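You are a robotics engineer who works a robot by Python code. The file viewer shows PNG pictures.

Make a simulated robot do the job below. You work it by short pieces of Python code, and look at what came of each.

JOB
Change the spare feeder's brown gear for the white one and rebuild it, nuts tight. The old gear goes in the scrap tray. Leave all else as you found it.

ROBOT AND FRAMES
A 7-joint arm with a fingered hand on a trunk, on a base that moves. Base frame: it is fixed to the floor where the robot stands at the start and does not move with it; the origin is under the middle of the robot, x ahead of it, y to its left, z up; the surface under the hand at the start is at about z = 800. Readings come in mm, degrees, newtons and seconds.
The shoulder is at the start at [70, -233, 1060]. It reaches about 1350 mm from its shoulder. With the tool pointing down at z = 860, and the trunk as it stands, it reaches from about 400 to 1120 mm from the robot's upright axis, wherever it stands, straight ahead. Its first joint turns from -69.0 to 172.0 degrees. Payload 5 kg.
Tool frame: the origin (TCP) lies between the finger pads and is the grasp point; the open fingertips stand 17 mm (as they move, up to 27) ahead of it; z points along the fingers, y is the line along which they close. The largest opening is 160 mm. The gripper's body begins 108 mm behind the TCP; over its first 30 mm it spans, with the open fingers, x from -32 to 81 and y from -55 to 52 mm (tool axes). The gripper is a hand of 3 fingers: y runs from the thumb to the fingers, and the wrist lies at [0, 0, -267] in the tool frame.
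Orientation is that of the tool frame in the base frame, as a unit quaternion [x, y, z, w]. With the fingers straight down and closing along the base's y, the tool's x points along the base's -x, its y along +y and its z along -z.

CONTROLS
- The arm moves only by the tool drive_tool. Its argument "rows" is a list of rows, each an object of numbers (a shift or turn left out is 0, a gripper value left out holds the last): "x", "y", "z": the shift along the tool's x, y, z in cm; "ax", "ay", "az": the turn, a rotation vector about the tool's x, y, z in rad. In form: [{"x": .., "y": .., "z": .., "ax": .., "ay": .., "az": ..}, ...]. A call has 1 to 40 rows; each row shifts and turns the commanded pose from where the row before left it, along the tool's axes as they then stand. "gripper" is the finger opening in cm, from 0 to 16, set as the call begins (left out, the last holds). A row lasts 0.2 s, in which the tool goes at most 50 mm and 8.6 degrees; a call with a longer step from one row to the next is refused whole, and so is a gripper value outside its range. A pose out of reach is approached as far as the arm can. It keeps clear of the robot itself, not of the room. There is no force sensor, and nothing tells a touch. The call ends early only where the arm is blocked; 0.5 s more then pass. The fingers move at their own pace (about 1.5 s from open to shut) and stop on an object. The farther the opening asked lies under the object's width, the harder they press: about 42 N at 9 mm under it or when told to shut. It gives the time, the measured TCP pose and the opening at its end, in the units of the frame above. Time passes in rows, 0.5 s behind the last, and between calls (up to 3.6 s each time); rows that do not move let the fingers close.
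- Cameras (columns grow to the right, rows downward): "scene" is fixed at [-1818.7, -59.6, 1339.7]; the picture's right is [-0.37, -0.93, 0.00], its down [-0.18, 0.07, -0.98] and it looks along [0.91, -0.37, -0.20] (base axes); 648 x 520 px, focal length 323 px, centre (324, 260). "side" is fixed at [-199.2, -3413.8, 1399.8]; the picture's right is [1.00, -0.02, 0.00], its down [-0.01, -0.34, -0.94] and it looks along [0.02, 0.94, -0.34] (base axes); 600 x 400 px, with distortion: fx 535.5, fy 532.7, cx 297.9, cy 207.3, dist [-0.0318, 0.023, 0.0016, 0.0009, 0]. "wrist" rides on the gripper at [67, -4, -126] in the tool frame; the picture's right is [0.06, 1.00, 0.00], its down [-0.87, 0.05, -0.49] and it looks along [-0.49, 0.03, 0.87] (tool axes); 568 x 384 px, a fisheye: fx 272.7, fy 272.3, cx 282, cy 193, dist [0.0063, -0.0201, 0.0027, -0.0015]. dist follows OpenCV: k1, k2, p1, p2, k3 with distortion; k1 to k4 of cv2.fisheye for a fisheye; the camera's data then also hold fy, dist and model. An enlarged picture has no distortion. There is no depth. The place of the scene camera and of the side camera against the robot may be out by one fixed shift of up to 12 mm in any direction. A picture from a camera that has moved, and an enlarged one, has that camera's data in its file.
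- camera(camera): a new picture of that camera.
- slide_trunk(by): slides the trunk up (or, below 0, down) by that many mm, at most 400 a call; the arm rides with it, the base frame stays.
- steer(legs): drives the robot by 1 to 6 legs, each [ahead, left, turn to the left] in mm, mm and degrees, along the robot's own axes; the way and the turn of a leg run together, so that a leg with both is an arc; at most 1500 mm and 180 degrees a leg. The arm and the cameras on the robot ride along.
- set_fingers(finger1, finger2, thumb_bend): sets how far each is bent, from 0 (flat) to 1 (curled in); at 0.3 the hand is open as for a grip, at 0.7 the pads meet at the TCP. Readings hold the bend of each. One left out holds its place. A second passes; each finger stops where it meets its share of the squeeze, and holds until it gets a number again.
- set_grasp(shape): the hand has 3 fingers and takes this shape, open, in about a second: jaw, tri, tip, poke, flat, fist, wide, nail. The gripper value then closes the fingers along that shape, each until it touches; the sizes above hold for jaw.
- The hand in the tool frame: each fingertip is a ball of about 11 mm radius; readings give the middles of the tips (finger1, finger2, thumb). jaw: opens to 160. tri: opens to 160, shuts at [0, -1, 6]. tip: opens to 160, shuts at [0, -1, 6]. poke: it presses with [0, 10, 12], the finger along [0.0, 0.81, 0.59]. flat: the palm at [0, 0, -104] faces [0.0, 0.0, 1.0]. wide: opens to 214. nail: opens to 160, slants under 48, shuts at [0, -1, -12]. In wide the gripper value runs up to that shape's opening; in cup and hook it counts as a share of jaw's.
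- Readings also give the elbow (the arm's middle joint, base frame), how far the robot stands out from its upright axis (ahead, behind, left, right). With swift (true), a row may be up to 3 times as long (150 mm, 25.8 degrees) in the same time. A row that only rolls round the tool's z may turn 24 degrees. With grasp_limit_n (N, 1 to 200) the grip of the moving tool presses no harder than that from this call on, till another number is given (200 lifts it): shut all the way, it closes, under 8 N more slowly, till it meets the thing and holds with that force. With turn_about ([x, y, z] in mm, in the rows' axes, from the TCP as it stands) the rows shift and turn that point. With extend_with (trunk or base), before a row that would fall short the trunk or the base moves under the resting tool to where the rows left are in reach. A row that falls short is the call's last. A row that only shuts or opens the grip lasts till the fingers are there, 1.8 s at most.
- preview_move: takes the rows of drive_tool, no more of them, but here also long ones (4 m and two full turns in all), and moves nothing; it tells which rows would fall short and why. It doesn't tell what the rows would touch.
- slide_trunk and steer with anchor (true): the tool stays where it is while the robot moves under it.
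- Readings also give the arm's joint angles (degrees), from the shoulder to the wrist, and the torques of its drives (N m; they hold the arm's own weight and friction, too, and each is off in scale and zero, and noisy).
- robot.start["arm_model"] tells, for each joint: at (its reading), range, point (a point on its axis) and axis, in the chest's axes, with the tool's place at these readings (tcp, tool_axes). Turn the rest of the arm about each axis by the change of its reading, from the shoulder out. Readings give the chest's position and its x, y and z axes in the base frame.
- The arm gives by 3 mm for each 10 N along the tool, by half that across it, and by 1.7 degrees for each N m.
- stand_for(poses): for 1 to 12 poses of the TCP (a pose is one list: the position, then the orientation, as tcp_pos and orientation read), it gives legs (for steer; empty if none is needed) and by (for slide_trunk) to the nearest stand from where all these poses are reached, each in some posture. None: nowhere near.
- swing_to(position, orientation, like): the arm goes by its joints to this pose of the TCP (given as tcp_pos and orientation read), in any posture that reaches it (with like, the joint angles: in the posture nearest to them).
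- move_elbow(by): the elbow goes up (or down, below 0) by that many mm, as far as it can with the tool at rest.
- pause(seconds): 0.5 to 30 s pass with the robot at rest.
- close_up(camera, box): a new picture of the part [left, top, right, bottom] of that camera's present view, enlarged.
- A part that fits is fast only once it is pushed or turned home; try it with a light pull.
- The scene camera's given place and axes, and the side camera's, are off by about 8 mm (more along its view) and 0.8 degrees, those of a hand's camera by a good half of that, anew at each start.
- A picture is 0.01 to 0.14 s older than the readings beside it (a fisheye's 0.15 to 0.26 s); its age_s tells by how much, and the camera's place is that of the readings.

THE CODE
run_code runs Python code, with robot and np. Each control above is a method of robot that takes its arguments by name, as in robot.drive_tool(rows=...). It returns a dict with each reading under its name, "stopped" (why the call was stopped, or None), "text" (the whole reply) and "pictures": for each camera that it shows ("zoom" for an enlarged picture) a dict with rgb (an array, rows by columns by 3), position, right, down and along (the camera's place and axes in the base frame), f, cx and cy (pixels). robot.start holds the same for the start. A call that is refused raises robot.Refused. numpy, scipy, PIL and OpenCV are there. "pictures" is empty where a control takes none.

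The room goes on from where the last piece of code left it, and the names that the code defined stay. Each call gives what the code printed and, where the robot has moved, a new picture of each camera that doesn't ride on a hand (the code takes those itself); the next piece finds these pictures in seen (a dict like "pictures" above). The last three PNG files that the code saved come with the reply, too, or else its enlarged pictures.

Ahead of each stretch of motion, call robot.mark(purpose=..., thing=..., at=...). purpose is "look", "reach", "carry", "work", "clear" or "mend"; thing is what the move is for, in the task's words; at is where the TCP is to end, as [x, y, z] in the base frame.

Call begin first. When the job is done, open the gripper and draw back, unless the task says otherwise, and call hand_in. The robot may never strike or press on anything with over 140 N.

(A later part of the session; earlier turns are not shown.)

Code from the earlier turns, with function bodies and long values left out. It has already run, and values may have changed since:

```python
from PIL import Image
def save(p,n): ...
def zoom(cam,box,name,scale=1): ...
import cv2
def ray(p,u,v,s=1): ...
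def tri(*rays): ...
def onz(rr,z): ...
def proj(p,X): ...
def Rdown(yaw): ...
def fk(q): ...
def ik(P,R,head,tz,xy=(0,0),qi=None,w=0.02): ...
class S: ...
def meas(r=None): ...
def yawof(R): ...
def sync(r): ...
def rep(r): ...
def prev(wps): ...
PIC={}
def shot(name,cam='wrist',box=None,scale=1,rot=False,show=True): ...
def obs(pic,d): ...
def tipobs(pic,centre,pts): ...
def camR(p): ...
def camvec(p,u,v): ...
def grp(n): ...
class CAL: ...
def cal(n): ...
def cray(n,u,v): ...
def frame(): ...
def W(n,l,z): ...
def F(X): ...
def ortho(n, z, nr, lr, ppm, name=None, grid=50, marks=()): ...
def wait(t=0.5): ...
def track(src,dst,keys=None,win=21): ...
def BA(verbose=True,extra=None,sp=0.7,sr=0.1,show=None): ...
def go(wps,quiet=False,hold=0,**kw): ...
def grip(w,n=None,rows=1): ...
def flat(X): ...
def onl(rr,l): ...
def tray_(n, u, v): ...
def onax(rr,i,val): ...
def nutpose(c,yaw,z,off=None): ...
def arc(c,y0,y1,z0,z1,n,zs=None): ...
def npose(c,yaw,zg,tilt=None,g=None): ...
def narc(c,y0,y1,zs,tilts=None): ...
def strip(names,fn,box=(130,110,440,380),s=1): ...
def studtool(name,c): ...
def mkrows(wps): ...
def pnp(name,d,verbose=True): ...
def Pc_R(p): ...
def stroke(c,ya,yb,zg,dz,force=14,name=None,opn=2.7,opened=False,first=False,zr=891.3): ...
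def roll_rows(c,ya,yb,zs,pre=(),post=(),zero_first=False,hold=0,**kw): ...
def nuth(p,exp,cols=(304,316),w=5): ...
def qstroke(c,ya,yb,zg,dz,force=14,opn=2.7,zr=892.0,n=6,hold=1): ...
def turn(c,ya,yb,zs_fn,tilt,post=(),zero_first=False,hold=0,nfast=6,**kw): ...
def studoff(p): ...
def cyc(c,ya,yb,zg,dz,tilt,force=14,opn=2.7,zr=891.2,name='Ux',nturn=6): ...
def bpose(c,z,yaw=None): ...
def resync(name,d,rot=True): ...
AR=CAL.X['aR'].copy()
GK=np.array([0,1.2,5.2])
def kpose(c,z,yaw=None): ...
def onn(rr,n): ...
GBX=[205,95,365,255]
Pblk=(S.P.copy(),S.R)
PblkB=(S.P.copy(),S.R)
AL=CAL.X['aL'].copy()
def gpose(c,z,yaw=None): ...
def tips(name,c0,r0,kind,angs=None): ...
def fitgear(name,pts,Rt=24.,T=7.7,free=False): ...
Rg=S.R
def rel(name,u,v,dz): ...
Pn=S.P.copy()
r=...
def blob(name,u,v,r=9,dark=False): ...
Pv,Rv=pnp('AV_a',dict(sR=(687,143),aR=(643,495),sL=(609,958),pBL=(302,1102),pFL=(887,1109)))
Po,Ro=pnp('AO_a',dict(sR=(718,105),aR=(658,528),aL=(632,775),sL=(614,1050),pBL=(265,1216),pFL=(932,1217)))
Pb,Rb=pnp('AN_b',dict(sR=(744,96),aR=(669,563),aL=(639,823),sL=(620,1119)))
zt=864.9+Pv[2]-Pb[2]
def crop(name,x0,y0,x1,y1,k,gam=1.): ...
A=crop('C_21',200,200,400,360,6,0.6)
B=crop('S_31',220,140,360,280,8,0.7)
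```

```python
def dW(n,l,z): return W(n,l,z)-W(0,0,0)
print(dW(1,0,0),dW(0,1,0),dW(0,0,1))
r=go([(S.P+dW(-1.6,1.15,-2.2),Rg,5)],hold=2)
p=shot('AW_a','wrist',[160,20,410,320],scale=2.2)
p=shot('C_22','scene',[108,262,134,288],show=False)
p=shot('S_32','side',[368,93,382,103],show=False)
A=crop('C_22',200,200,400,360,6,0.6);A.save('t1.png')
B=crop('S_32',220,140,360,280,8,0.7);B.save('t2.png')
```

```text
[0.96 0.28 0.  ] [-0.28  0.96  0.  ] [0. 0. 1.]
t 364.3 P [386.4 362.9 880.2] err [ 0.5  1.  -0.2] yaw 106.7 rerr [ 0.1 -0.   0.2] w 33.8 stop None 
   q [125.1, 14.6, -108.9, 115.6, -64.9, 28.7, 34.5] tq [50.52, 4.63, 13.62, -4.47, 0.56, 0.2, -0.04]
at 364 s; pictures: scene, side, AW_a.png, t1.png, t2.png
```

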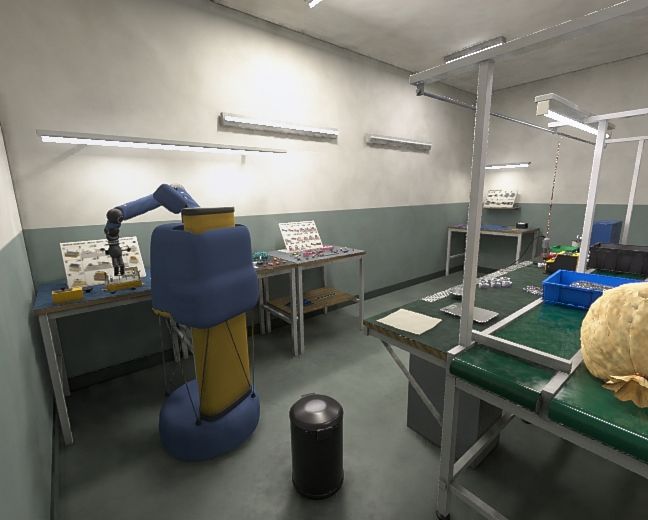

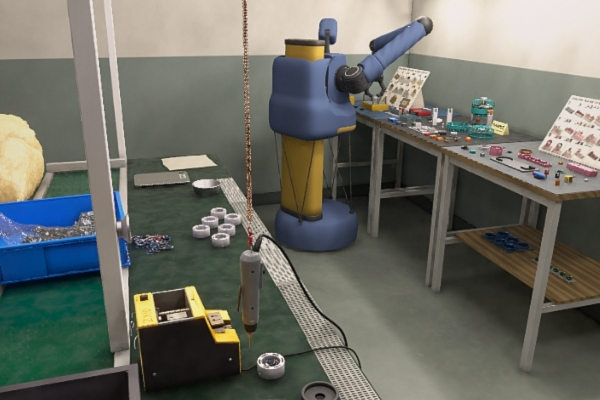

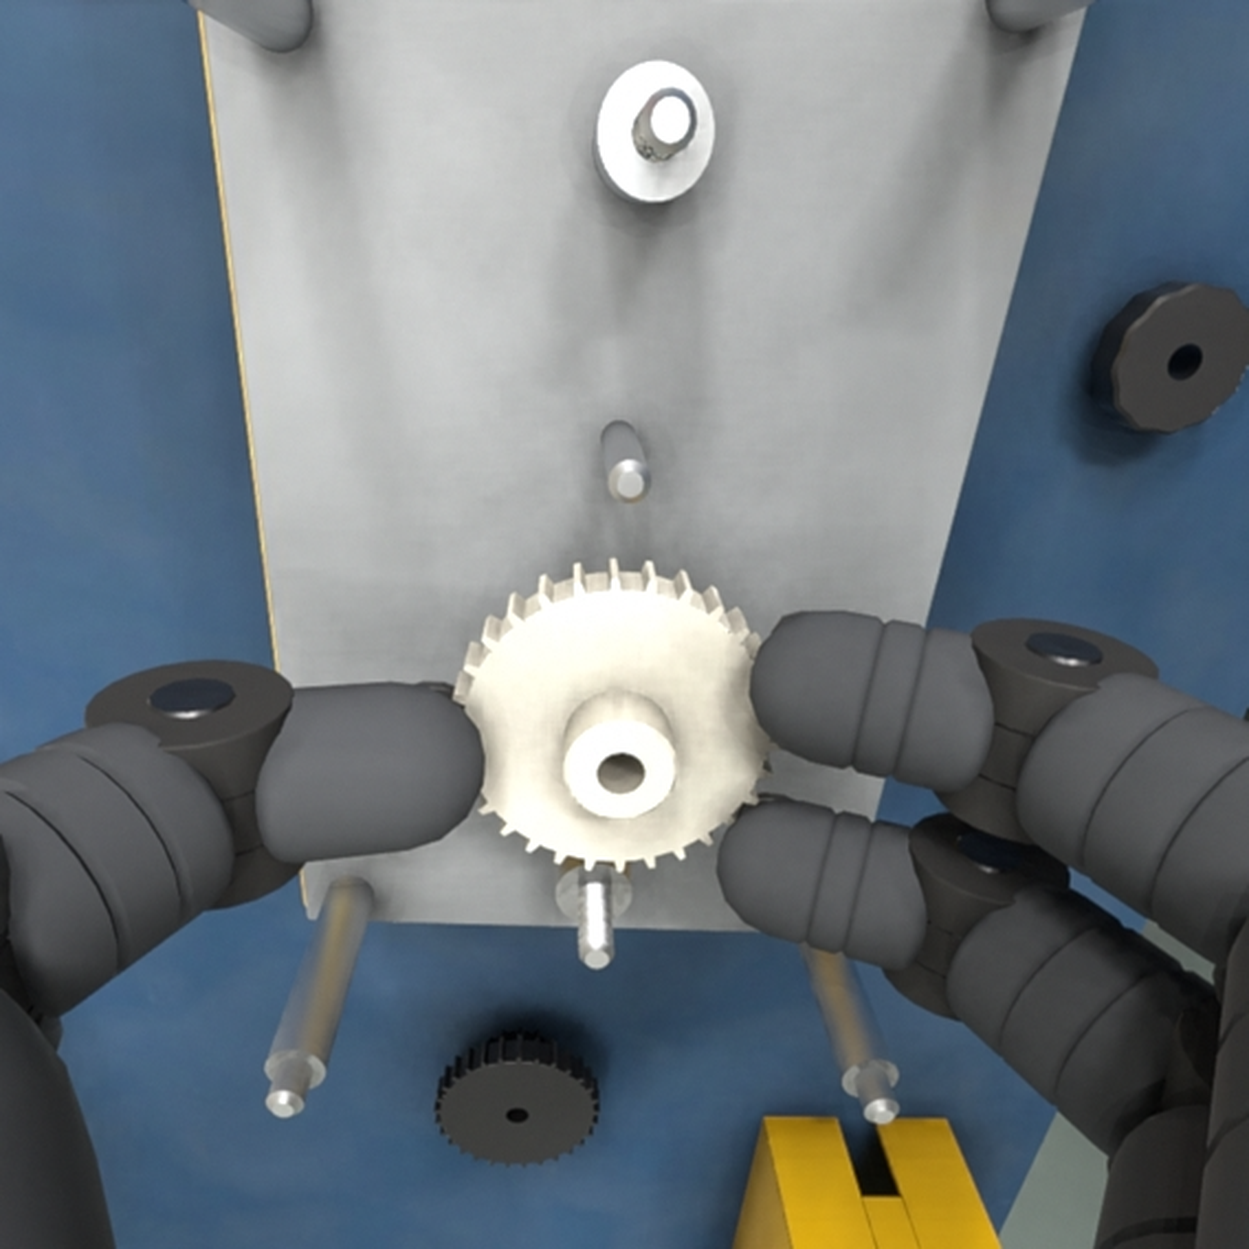

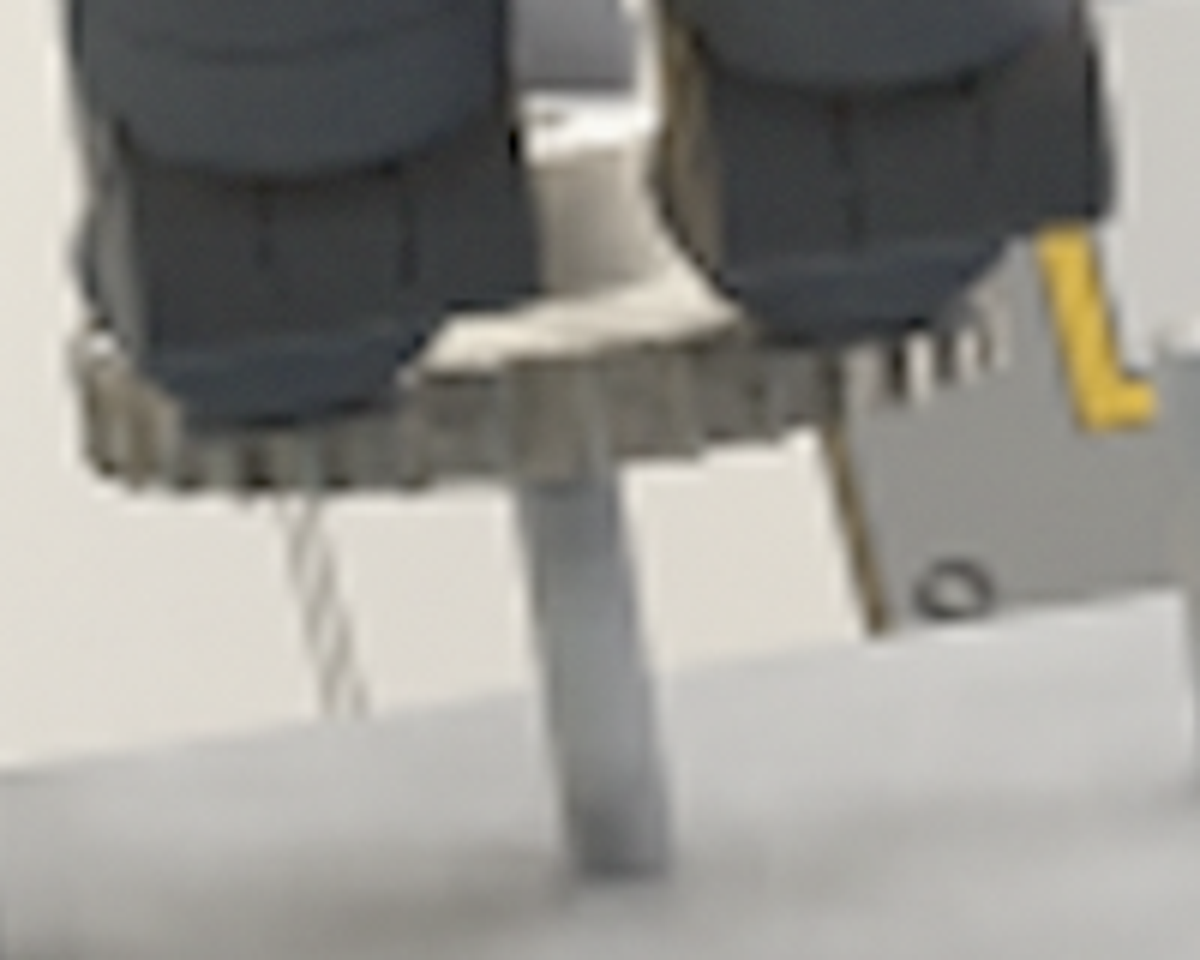

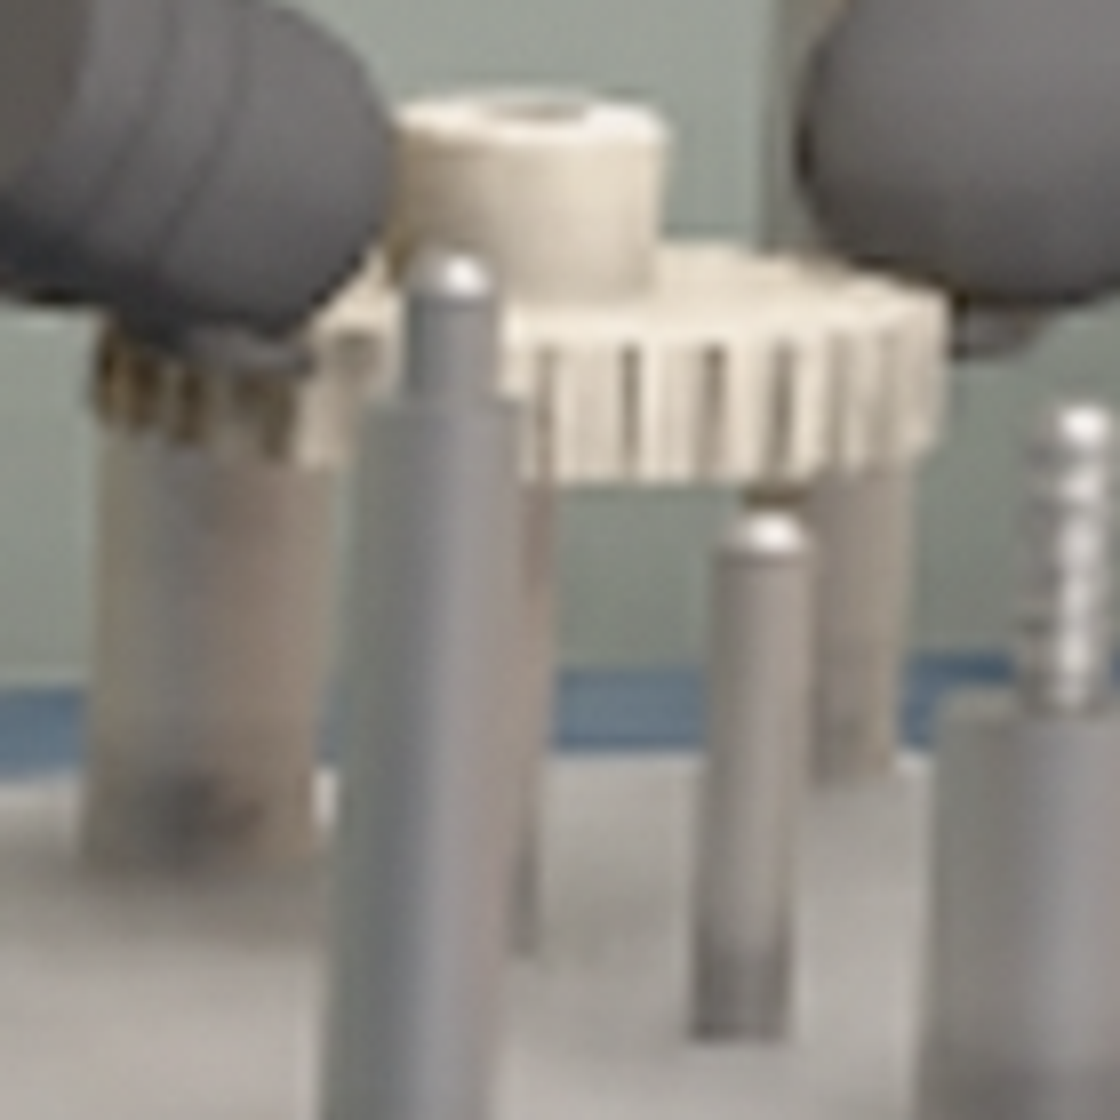

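```python
r=go([(S.P+dW(0,-0.15,-7),Rg,2.4)],hold=1)
p=shot('AX_a','wrist',[160,20,410,320],scale=1.6)
p=shot('S_33','side',[368,93,382,103],scale=1.5)
```

```text
t 365.4 P [387.7 362.8 873. ] err [ 1.7  1.1 -0.4] yaw 106.7 rerr [ 0.1 -0.   0.2] w 33.4 stop None 
   q [124.6, 14.5, -109.1, 115.7, -64.8, 28.1, 34.5] tq [51.49, 5.01, 12.92, -4.39, 0.39, 0.15, -0.04]
at 365 s; pictures: scene, side, AX_a.png, S_33.png
```

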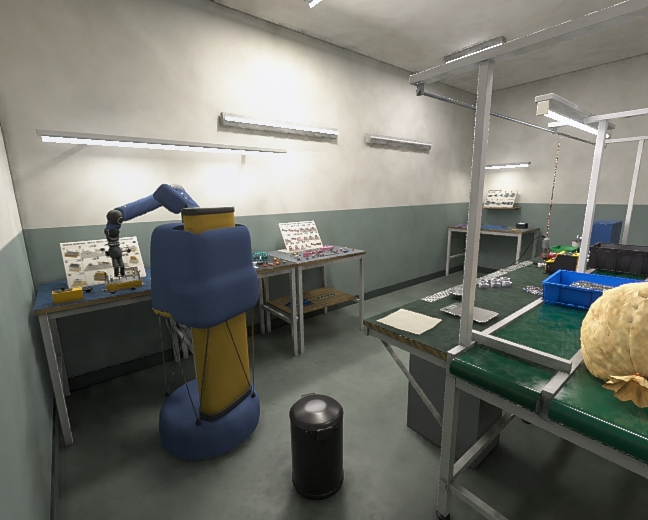

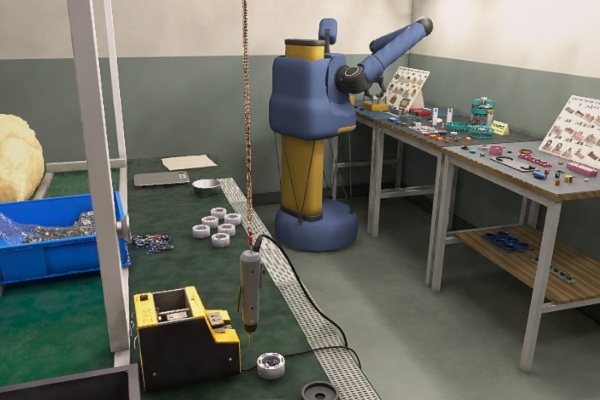

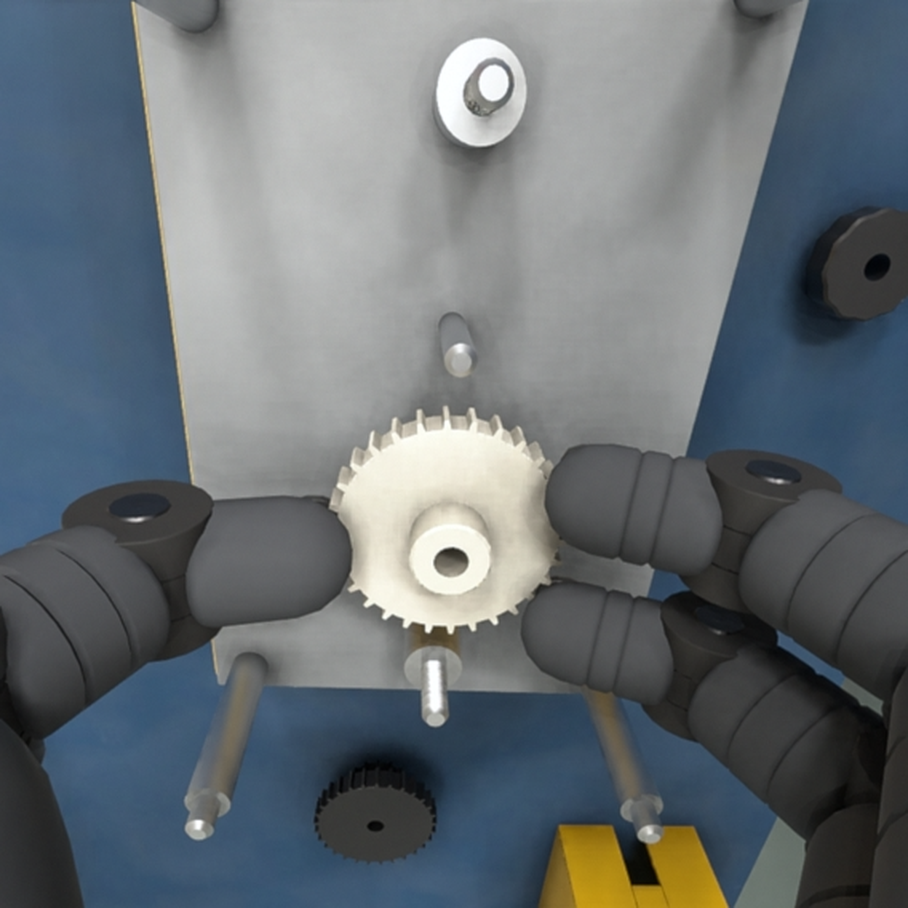

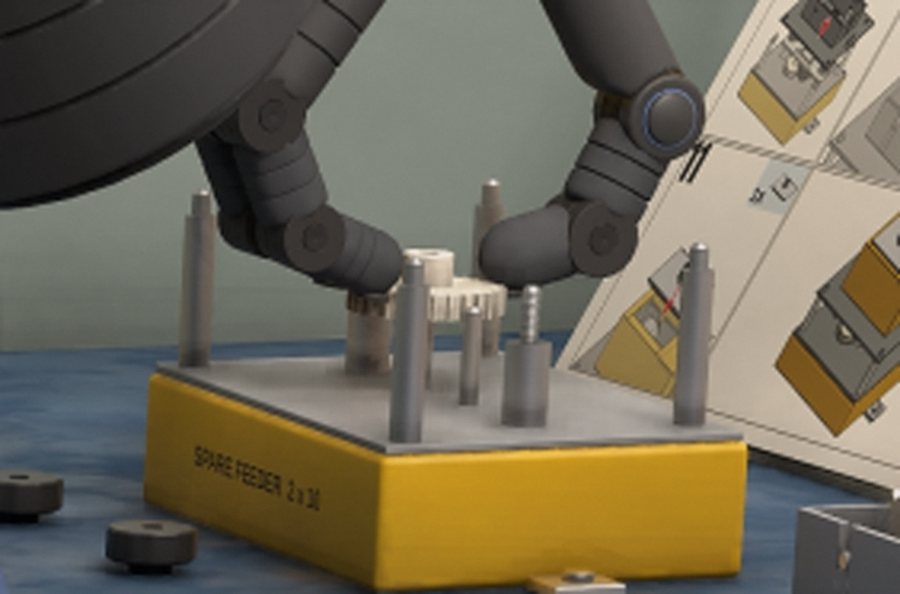

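```python
r=go([(S.P+dW(0,0,-19),Rg,5),(S.P+dW(0,0,-23.9),Rg,2.5)],hold=1)
p=shot('AY_a','wrist',[160,20,410,320],scale=2.2)
p=shot('S_34','side',[368,93,382,103],scale=1.5)
```

```text
t 366.9 P [387.6 362.2 849.9] err [1.6 0.5 0.4] yaw 106.7 rerr [ 0.1 -0.   0.2] w 33.7 stop None 
   q [123.1, 14.1, -110.4, 116.3, -63.6, 25.8, 35.1] tq [52.12, 3.72, 13.82, -2.6, 0.17, -0.07, 0.11]
at 367 s; pictures: scene, side, AY_a.png, S_34.png
```

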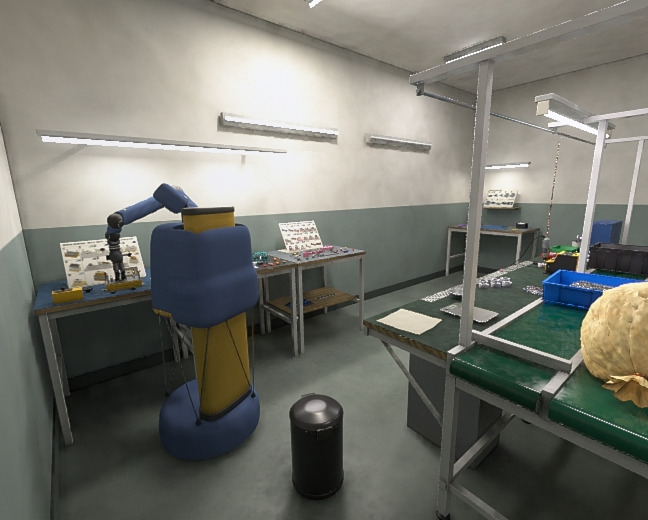

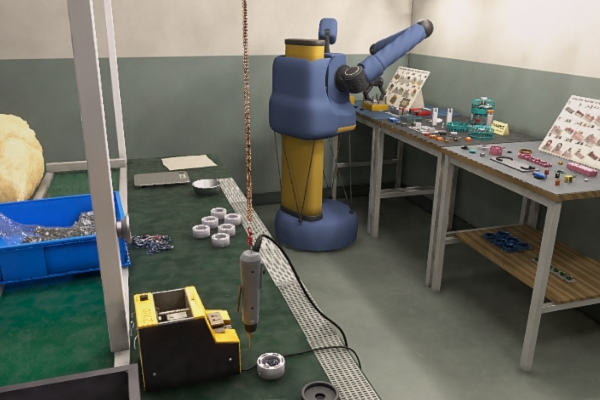

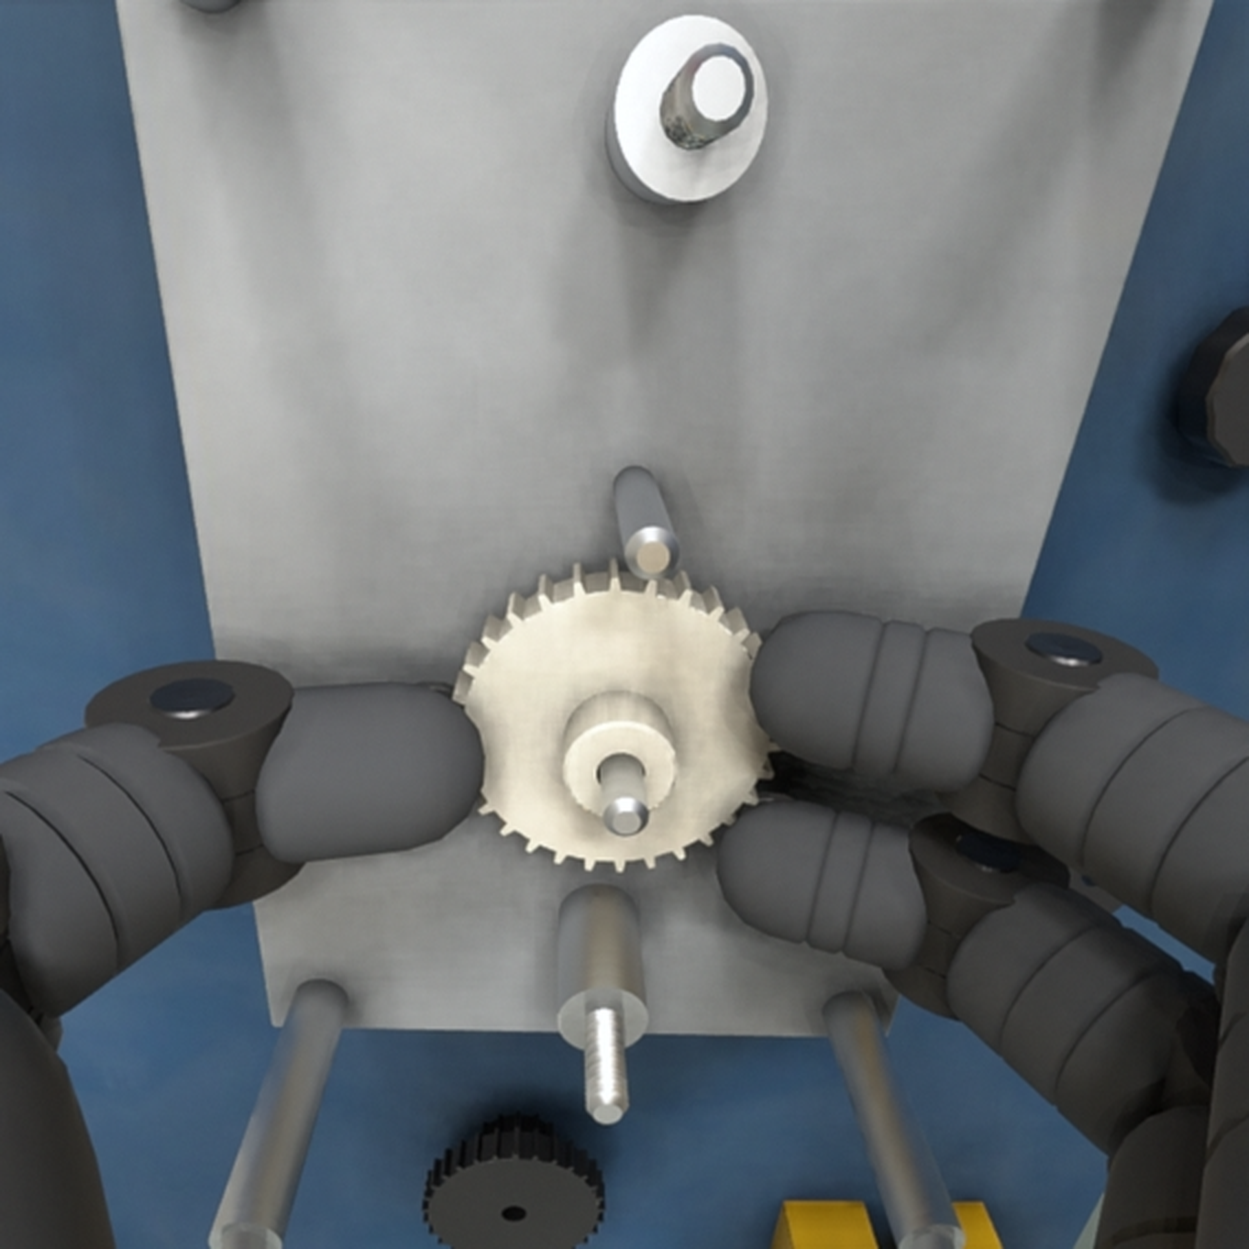

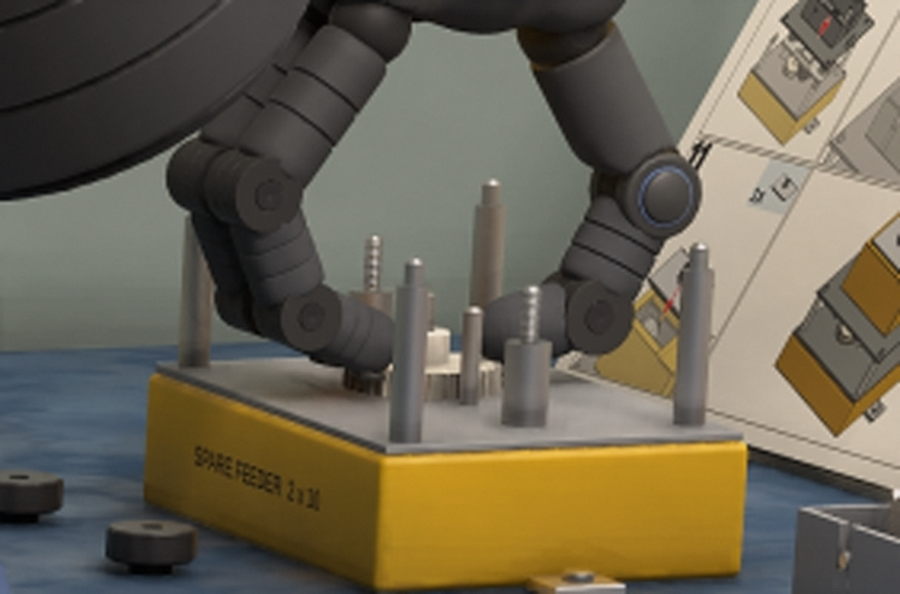

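```python
print(GK,PblkB,Pblk,F(PblkB),F(Pblk))
KB2=W(14,179,0)
robot.mark(purpose='clear',thing='white gear',at=[float(v) for v in S.P+[0,0,60]])
r=grip(4.4,8,rows=2)
p=shot('AZ_a','wrist',[160,20,410,320],scale=1.6)
Pn=S.P.copy()
r=go([(Pn+[0,0,12],Rg,12),(Pn+[0,0,58],Rg,24)],quiet=True)
robot.mark(purpose='reach',thing='black gear',at=[float(v) for v in kpose(KB2,818.2)[0]])
r=go([kpose(W(3,50,0),925)+(35,),kpose(W(11,150,0),922)+(50,),kpose(KB2,900)+(36,)],quiet=True)
r=robot.set_grasp(shape='jaw')
r=go([kpose(KB2,880)+(7,),kpose(KB2,848)+(11,)],gripper=6.0,grasp_limit_n=20,hold=2);print(r['fingertips'])
p=shot('BA_a','wrist',[160,20,410,320],scale=2.2)
```

```text
Traceback (most recent call last):
  File "code98", line 2, in <module>
    print(GK,PblkB,Pblk,F(PblkB),F(Pblk))
                        ~^^^^^^^
  File "code14", line 15, in F
    def F(X): return S.RF.inv().apply(np.array(X)-S.O)
                                      ~~~~~~~~^^^
ValueError: setting an array element with a sequence. The requested array has an inhomogeneous shape after 1 dimensions. The detected shape was (2,) + inhomogeneous part.
at 367 s; pictures: none, as the robot has not moved
```

```python
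print(GK,F(PblkB[0]),Pblk)
KB2=W(14,179,0)
robot.mark(purpose='clear',thing='white gear',at=[float(v) for v in S.P+[0,0,58]])
r=grip(4.4,8,rows=2)
p=shot('AZ_a','wrist',[160,20,410,320],scale=1.6)
Pn=S.P.copy()
r=go([(Pn+[0,0,12],Rg,12),(Pn+[0,0,58],Rg,24)],quiet=True)
robot.mark(purpose='reach',thing='black gear',at=[float(v) for v in kpose(KB2,818.2)[0]])
r=go([kpose(W(3,50,0),925)+(35,),kpose(W(11,150,0),922)+(49,),kpose(KB2,900)+(36,)],quiet=True)
r=robot.set_grasp(shape='jaw')
r=go([kpose(KB2,885)+(5,),kpose(KB2,848)+(10,)],gripper=6.0,grasp_limit_n=20,hold=2);print(r['fingertips'])
p=shot('BA_a','wrist',[160,20,410,320],scale=2.2)
```

```text
[0.  1.2 5.2] [ 16.33 178.   823.34] (array([398.53, 328.09, 869.43]), Rotation.from_matrix(array([[ 0.28, -0.96, -0.03],
                            [-0.96, -0.28, -0.01],
                            [ 0.  ,  0.03, -1.  ]])))
t 368.1 P [387.6 362.3 849.5] err [1.6 0.6 0. ] yaw 106.7 rerr [ 0.1 -0.   0.2] w 46.3 stop None 
   q [123.1, 14.2, -110.4, 116.3, -63.6, 25.8, 35.1] tq [51.76, 5.42, 12.9, -2.27, 0.35, 0.09, 0.12]
   tips [[15.3, 32.3, -12.1], [-15.0, 32.6, -10.9], [-0.9, -34.3, -13.3]] [0.63, 0.63, 0.5]
t 374.1 P [356.4 522.4 852.9] err [ 0.3  1.4 -0.3] yaw 106.8 rerr [-0.1 -0.1  0.4] w 60.8 stop None 
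   q [121.4, -1.2, -111.3, 95.0, -64.6, 30.5, 29.9] tq [55.7, 10.78, 13.57, -3.93, 0.33, 0.25, 0.03]
[[15.5, 40.1, 6.5], [-14.9, 40.0, 7.1], [0.1, -42.9, 5.0]]
at 374 s; pictures: scene, side, AZ_a.png, BA_a.png
```

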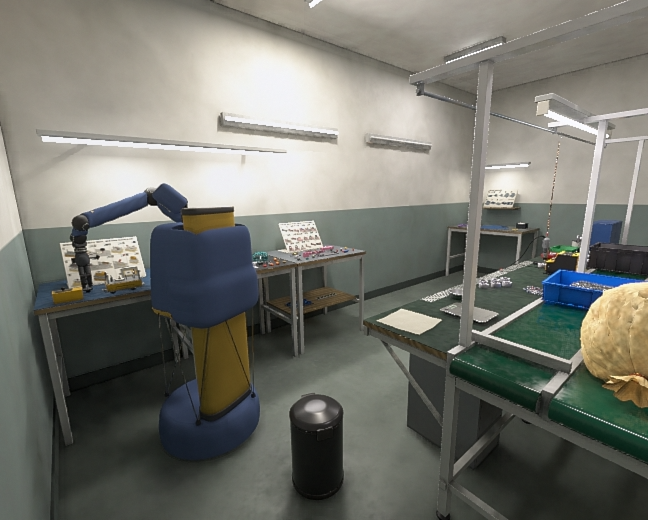

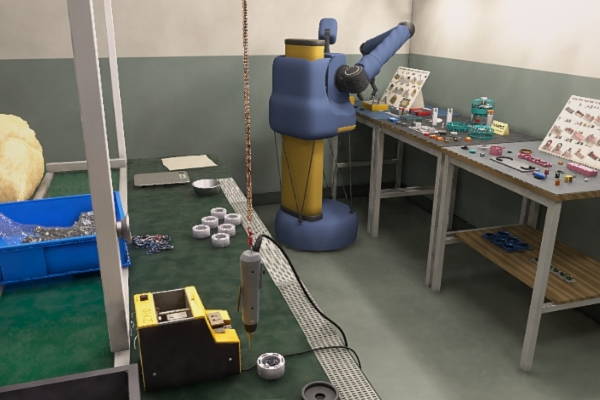

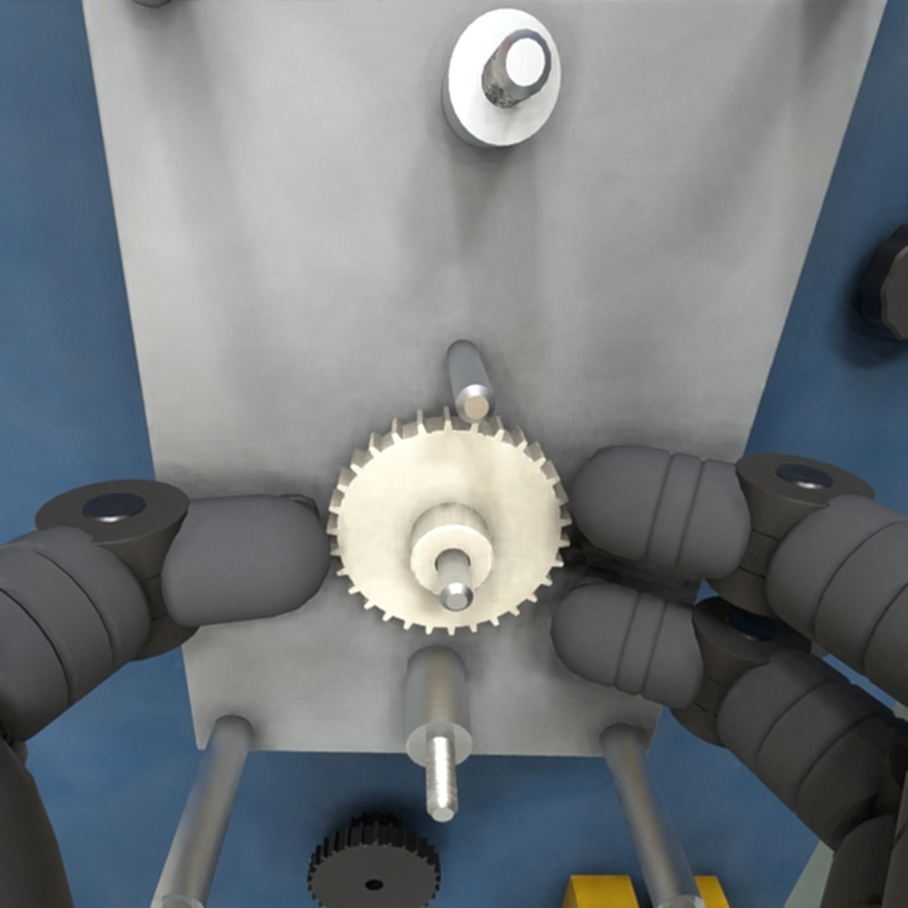

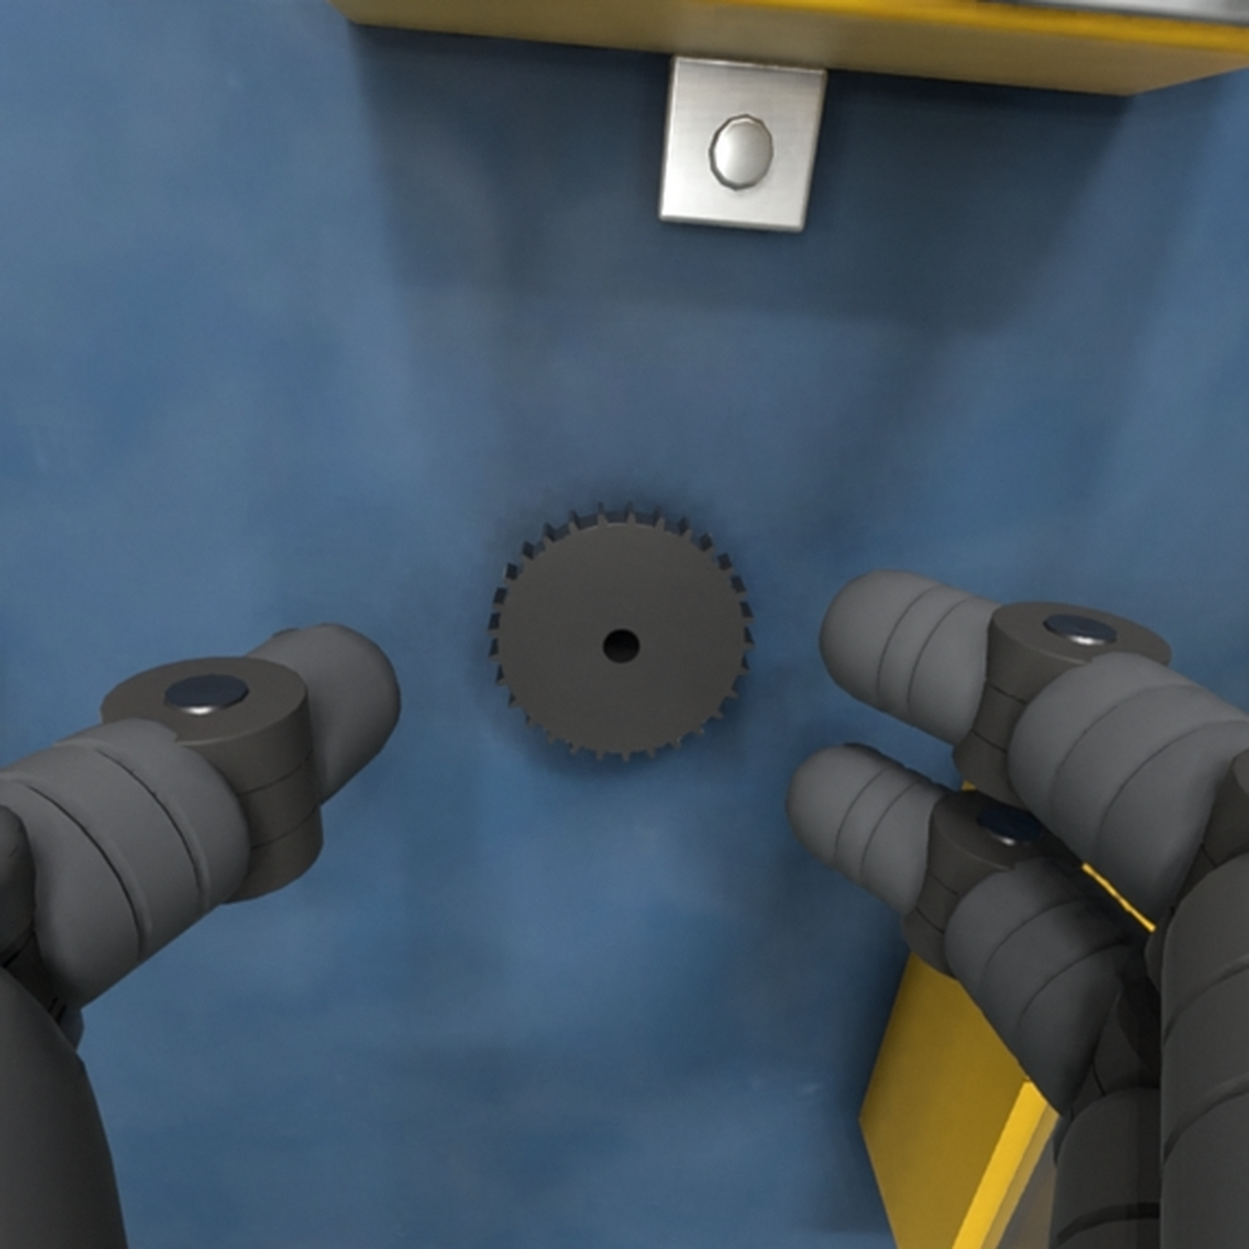

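```python
ref=rel('AI_f',582,671,869-869.43);print('ref',ref, PIC['AI_f']['cmd'][0])
now=rel('BA_a',621,646,823.2-S.P[2]);print('now',now, 'shift',now-ref)
for nm in ('AI_f','AJ_f'):
    im=Image.fromarray(np.asarray(PIC[nm]['rgb']).astype('uint8'));im=im.resize((im.width*2,im.height*2),Image.LANCZOS);im.save('t_%s.png'%nm)
```

```text
ref [-1.52 -0.14 -0.43] [398.53 328.09 869.43]
now [ -0.99  -1.05 -30.01] shift [  0.53  -0.91 -29.58]
at 374 s; pictures: t_AI_f.png, t_AJ_f.png
```

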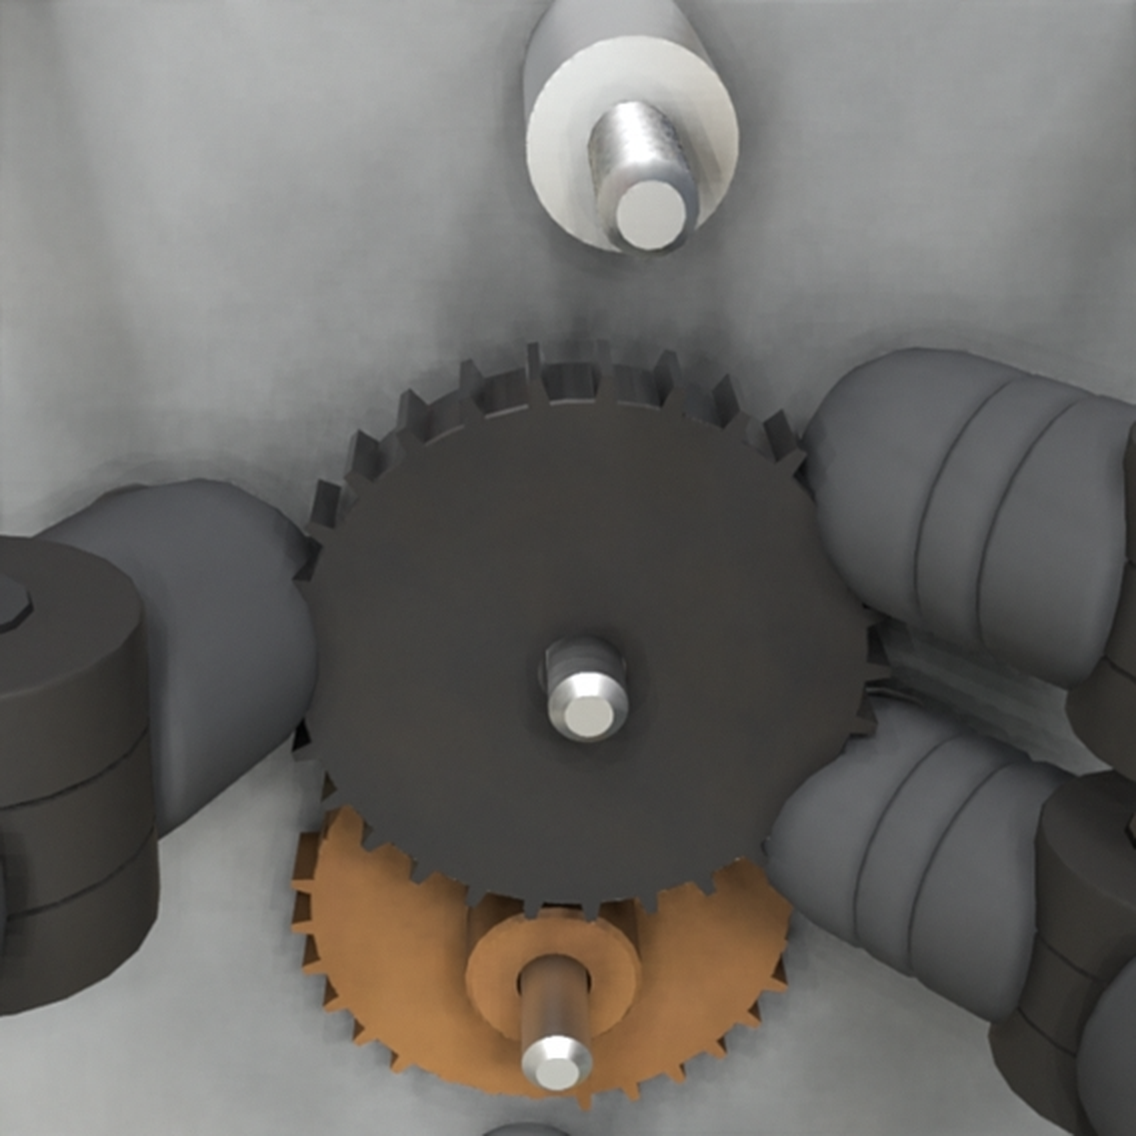

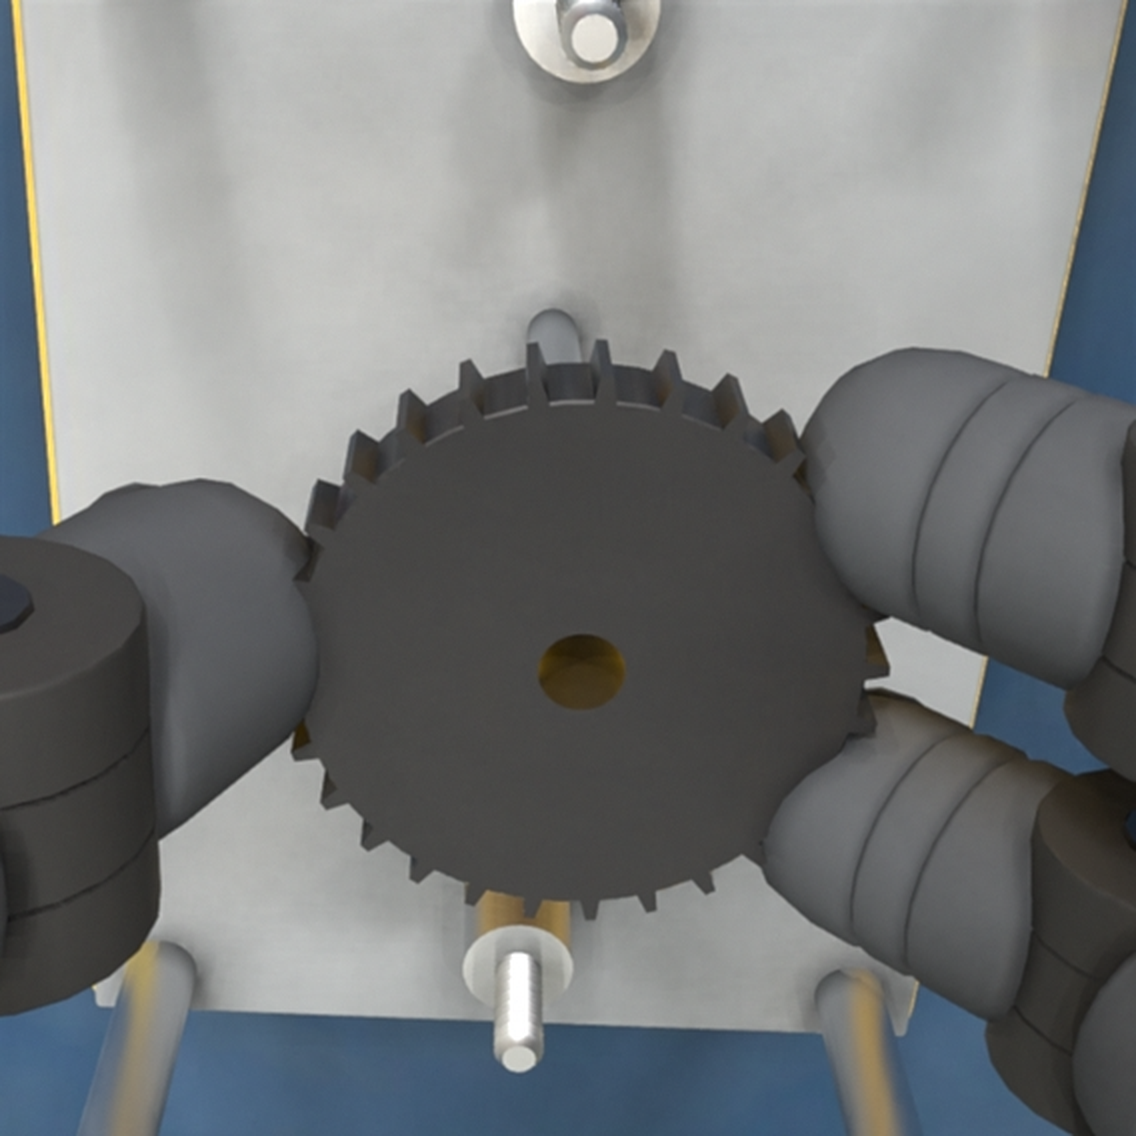

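```python
Rk=S.R
r=go([(S.P+[0.5,-0.9,-21],Rk,11),(S.P+[0.5,-0.9,-29.7],Rk,4.5)],quiet=True)
r=grip(0,20,rows=1)
p=shot('BB_a','wrist',GBX,scale=2)
```

```text
t 377.0 P [356.  520.9 823.4] err [-0.6  0.8 -0.1] yaw 106.8 rerr [-0.1 -0.1  0.4] w 36.9 stop None 
   q [119.8, -1.5, -112.5, 95.5, -63.2, 28.6, 30.6] tq [56.83, 9.03, 14.41, -3.51, 0.37, 0.17, 0.12]
   tips [[15.9, 28.9, 6.5], [-14.8, 27.7, 5.5], [-0.5, -28.7, 4.4]] [0.61, 0.61, 0.61]
at 377 s; pictures: scene, side, BB_a.png
```

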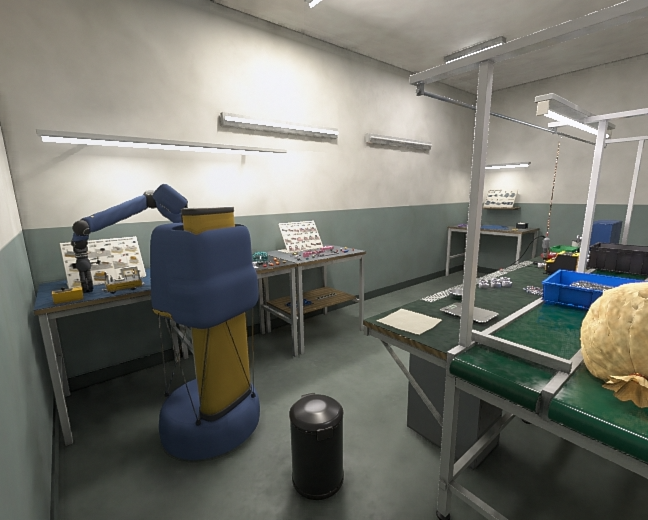

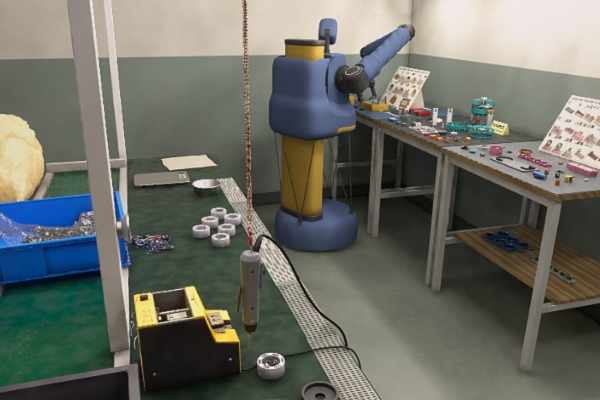

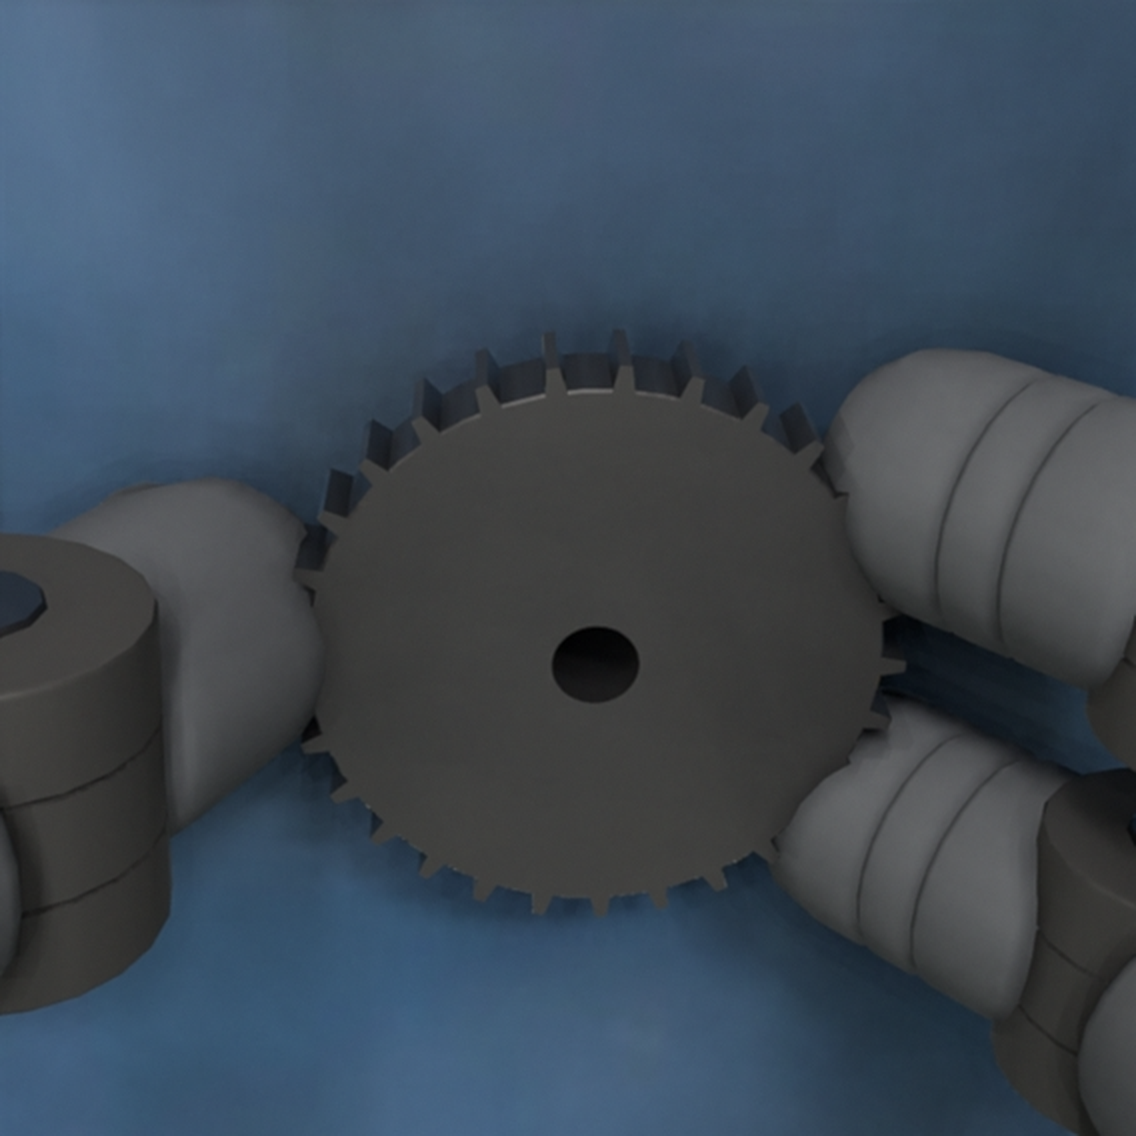

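```python
robot.mark(purpose='carry',thing='black gear',at=[float(v) for v in kpose(AR,864.3)[0]])
Pn=S.P.copy()
r=go([(Pn+[0,0,10],Rk,10),(Pn+[0,0,55],Rk,24),kpose(W(11,160,0),915)+(34,),kpose(W(6,110,0),928)+(48,),kpose(W(1,15,0),926)+(48,),kpose(W(0.3,-14,0),915)+(30,),kpose(AR,905)+(12,),kpose(AR,897.5)+(7.5,)],hold=3);print(r['fingertips'])
p=shot('BC_a','wrist',[160,20,410,320],scale=2.2)
p=shot('C_23','scene',[108,262,134,288],show=False)
p=shot('S_35','side',[368,93,382,103],show=False)
A=crop('C_23',300,140,520,360,5,0.6);A.save('t1.png')
B=crop('S_35',245,120,385,280,7,0.7);B.save('t2.png')
```

```text
t 380.3 P [399.6 328.  901.4] err [ 1.1 -0.1 -1.3] yaw 106.8 rerr [-0.1 -0.1  0.4] w 36.9 stop None 
   q [127.6, 18.0, -108.4, 119.2, -66.2, 29.3, 34.4] tq [48.51, 4.55, 12.05, -4.8, 0.5, 0.28, -0.02]
[[14.5, 28.5, 5.6], [-14.7, 26.9, 5.6], [-0.5, -28.7, 4.4]]
at 380 s; pictures: scene, side, BC_a.png, t1.png, t2.png
```

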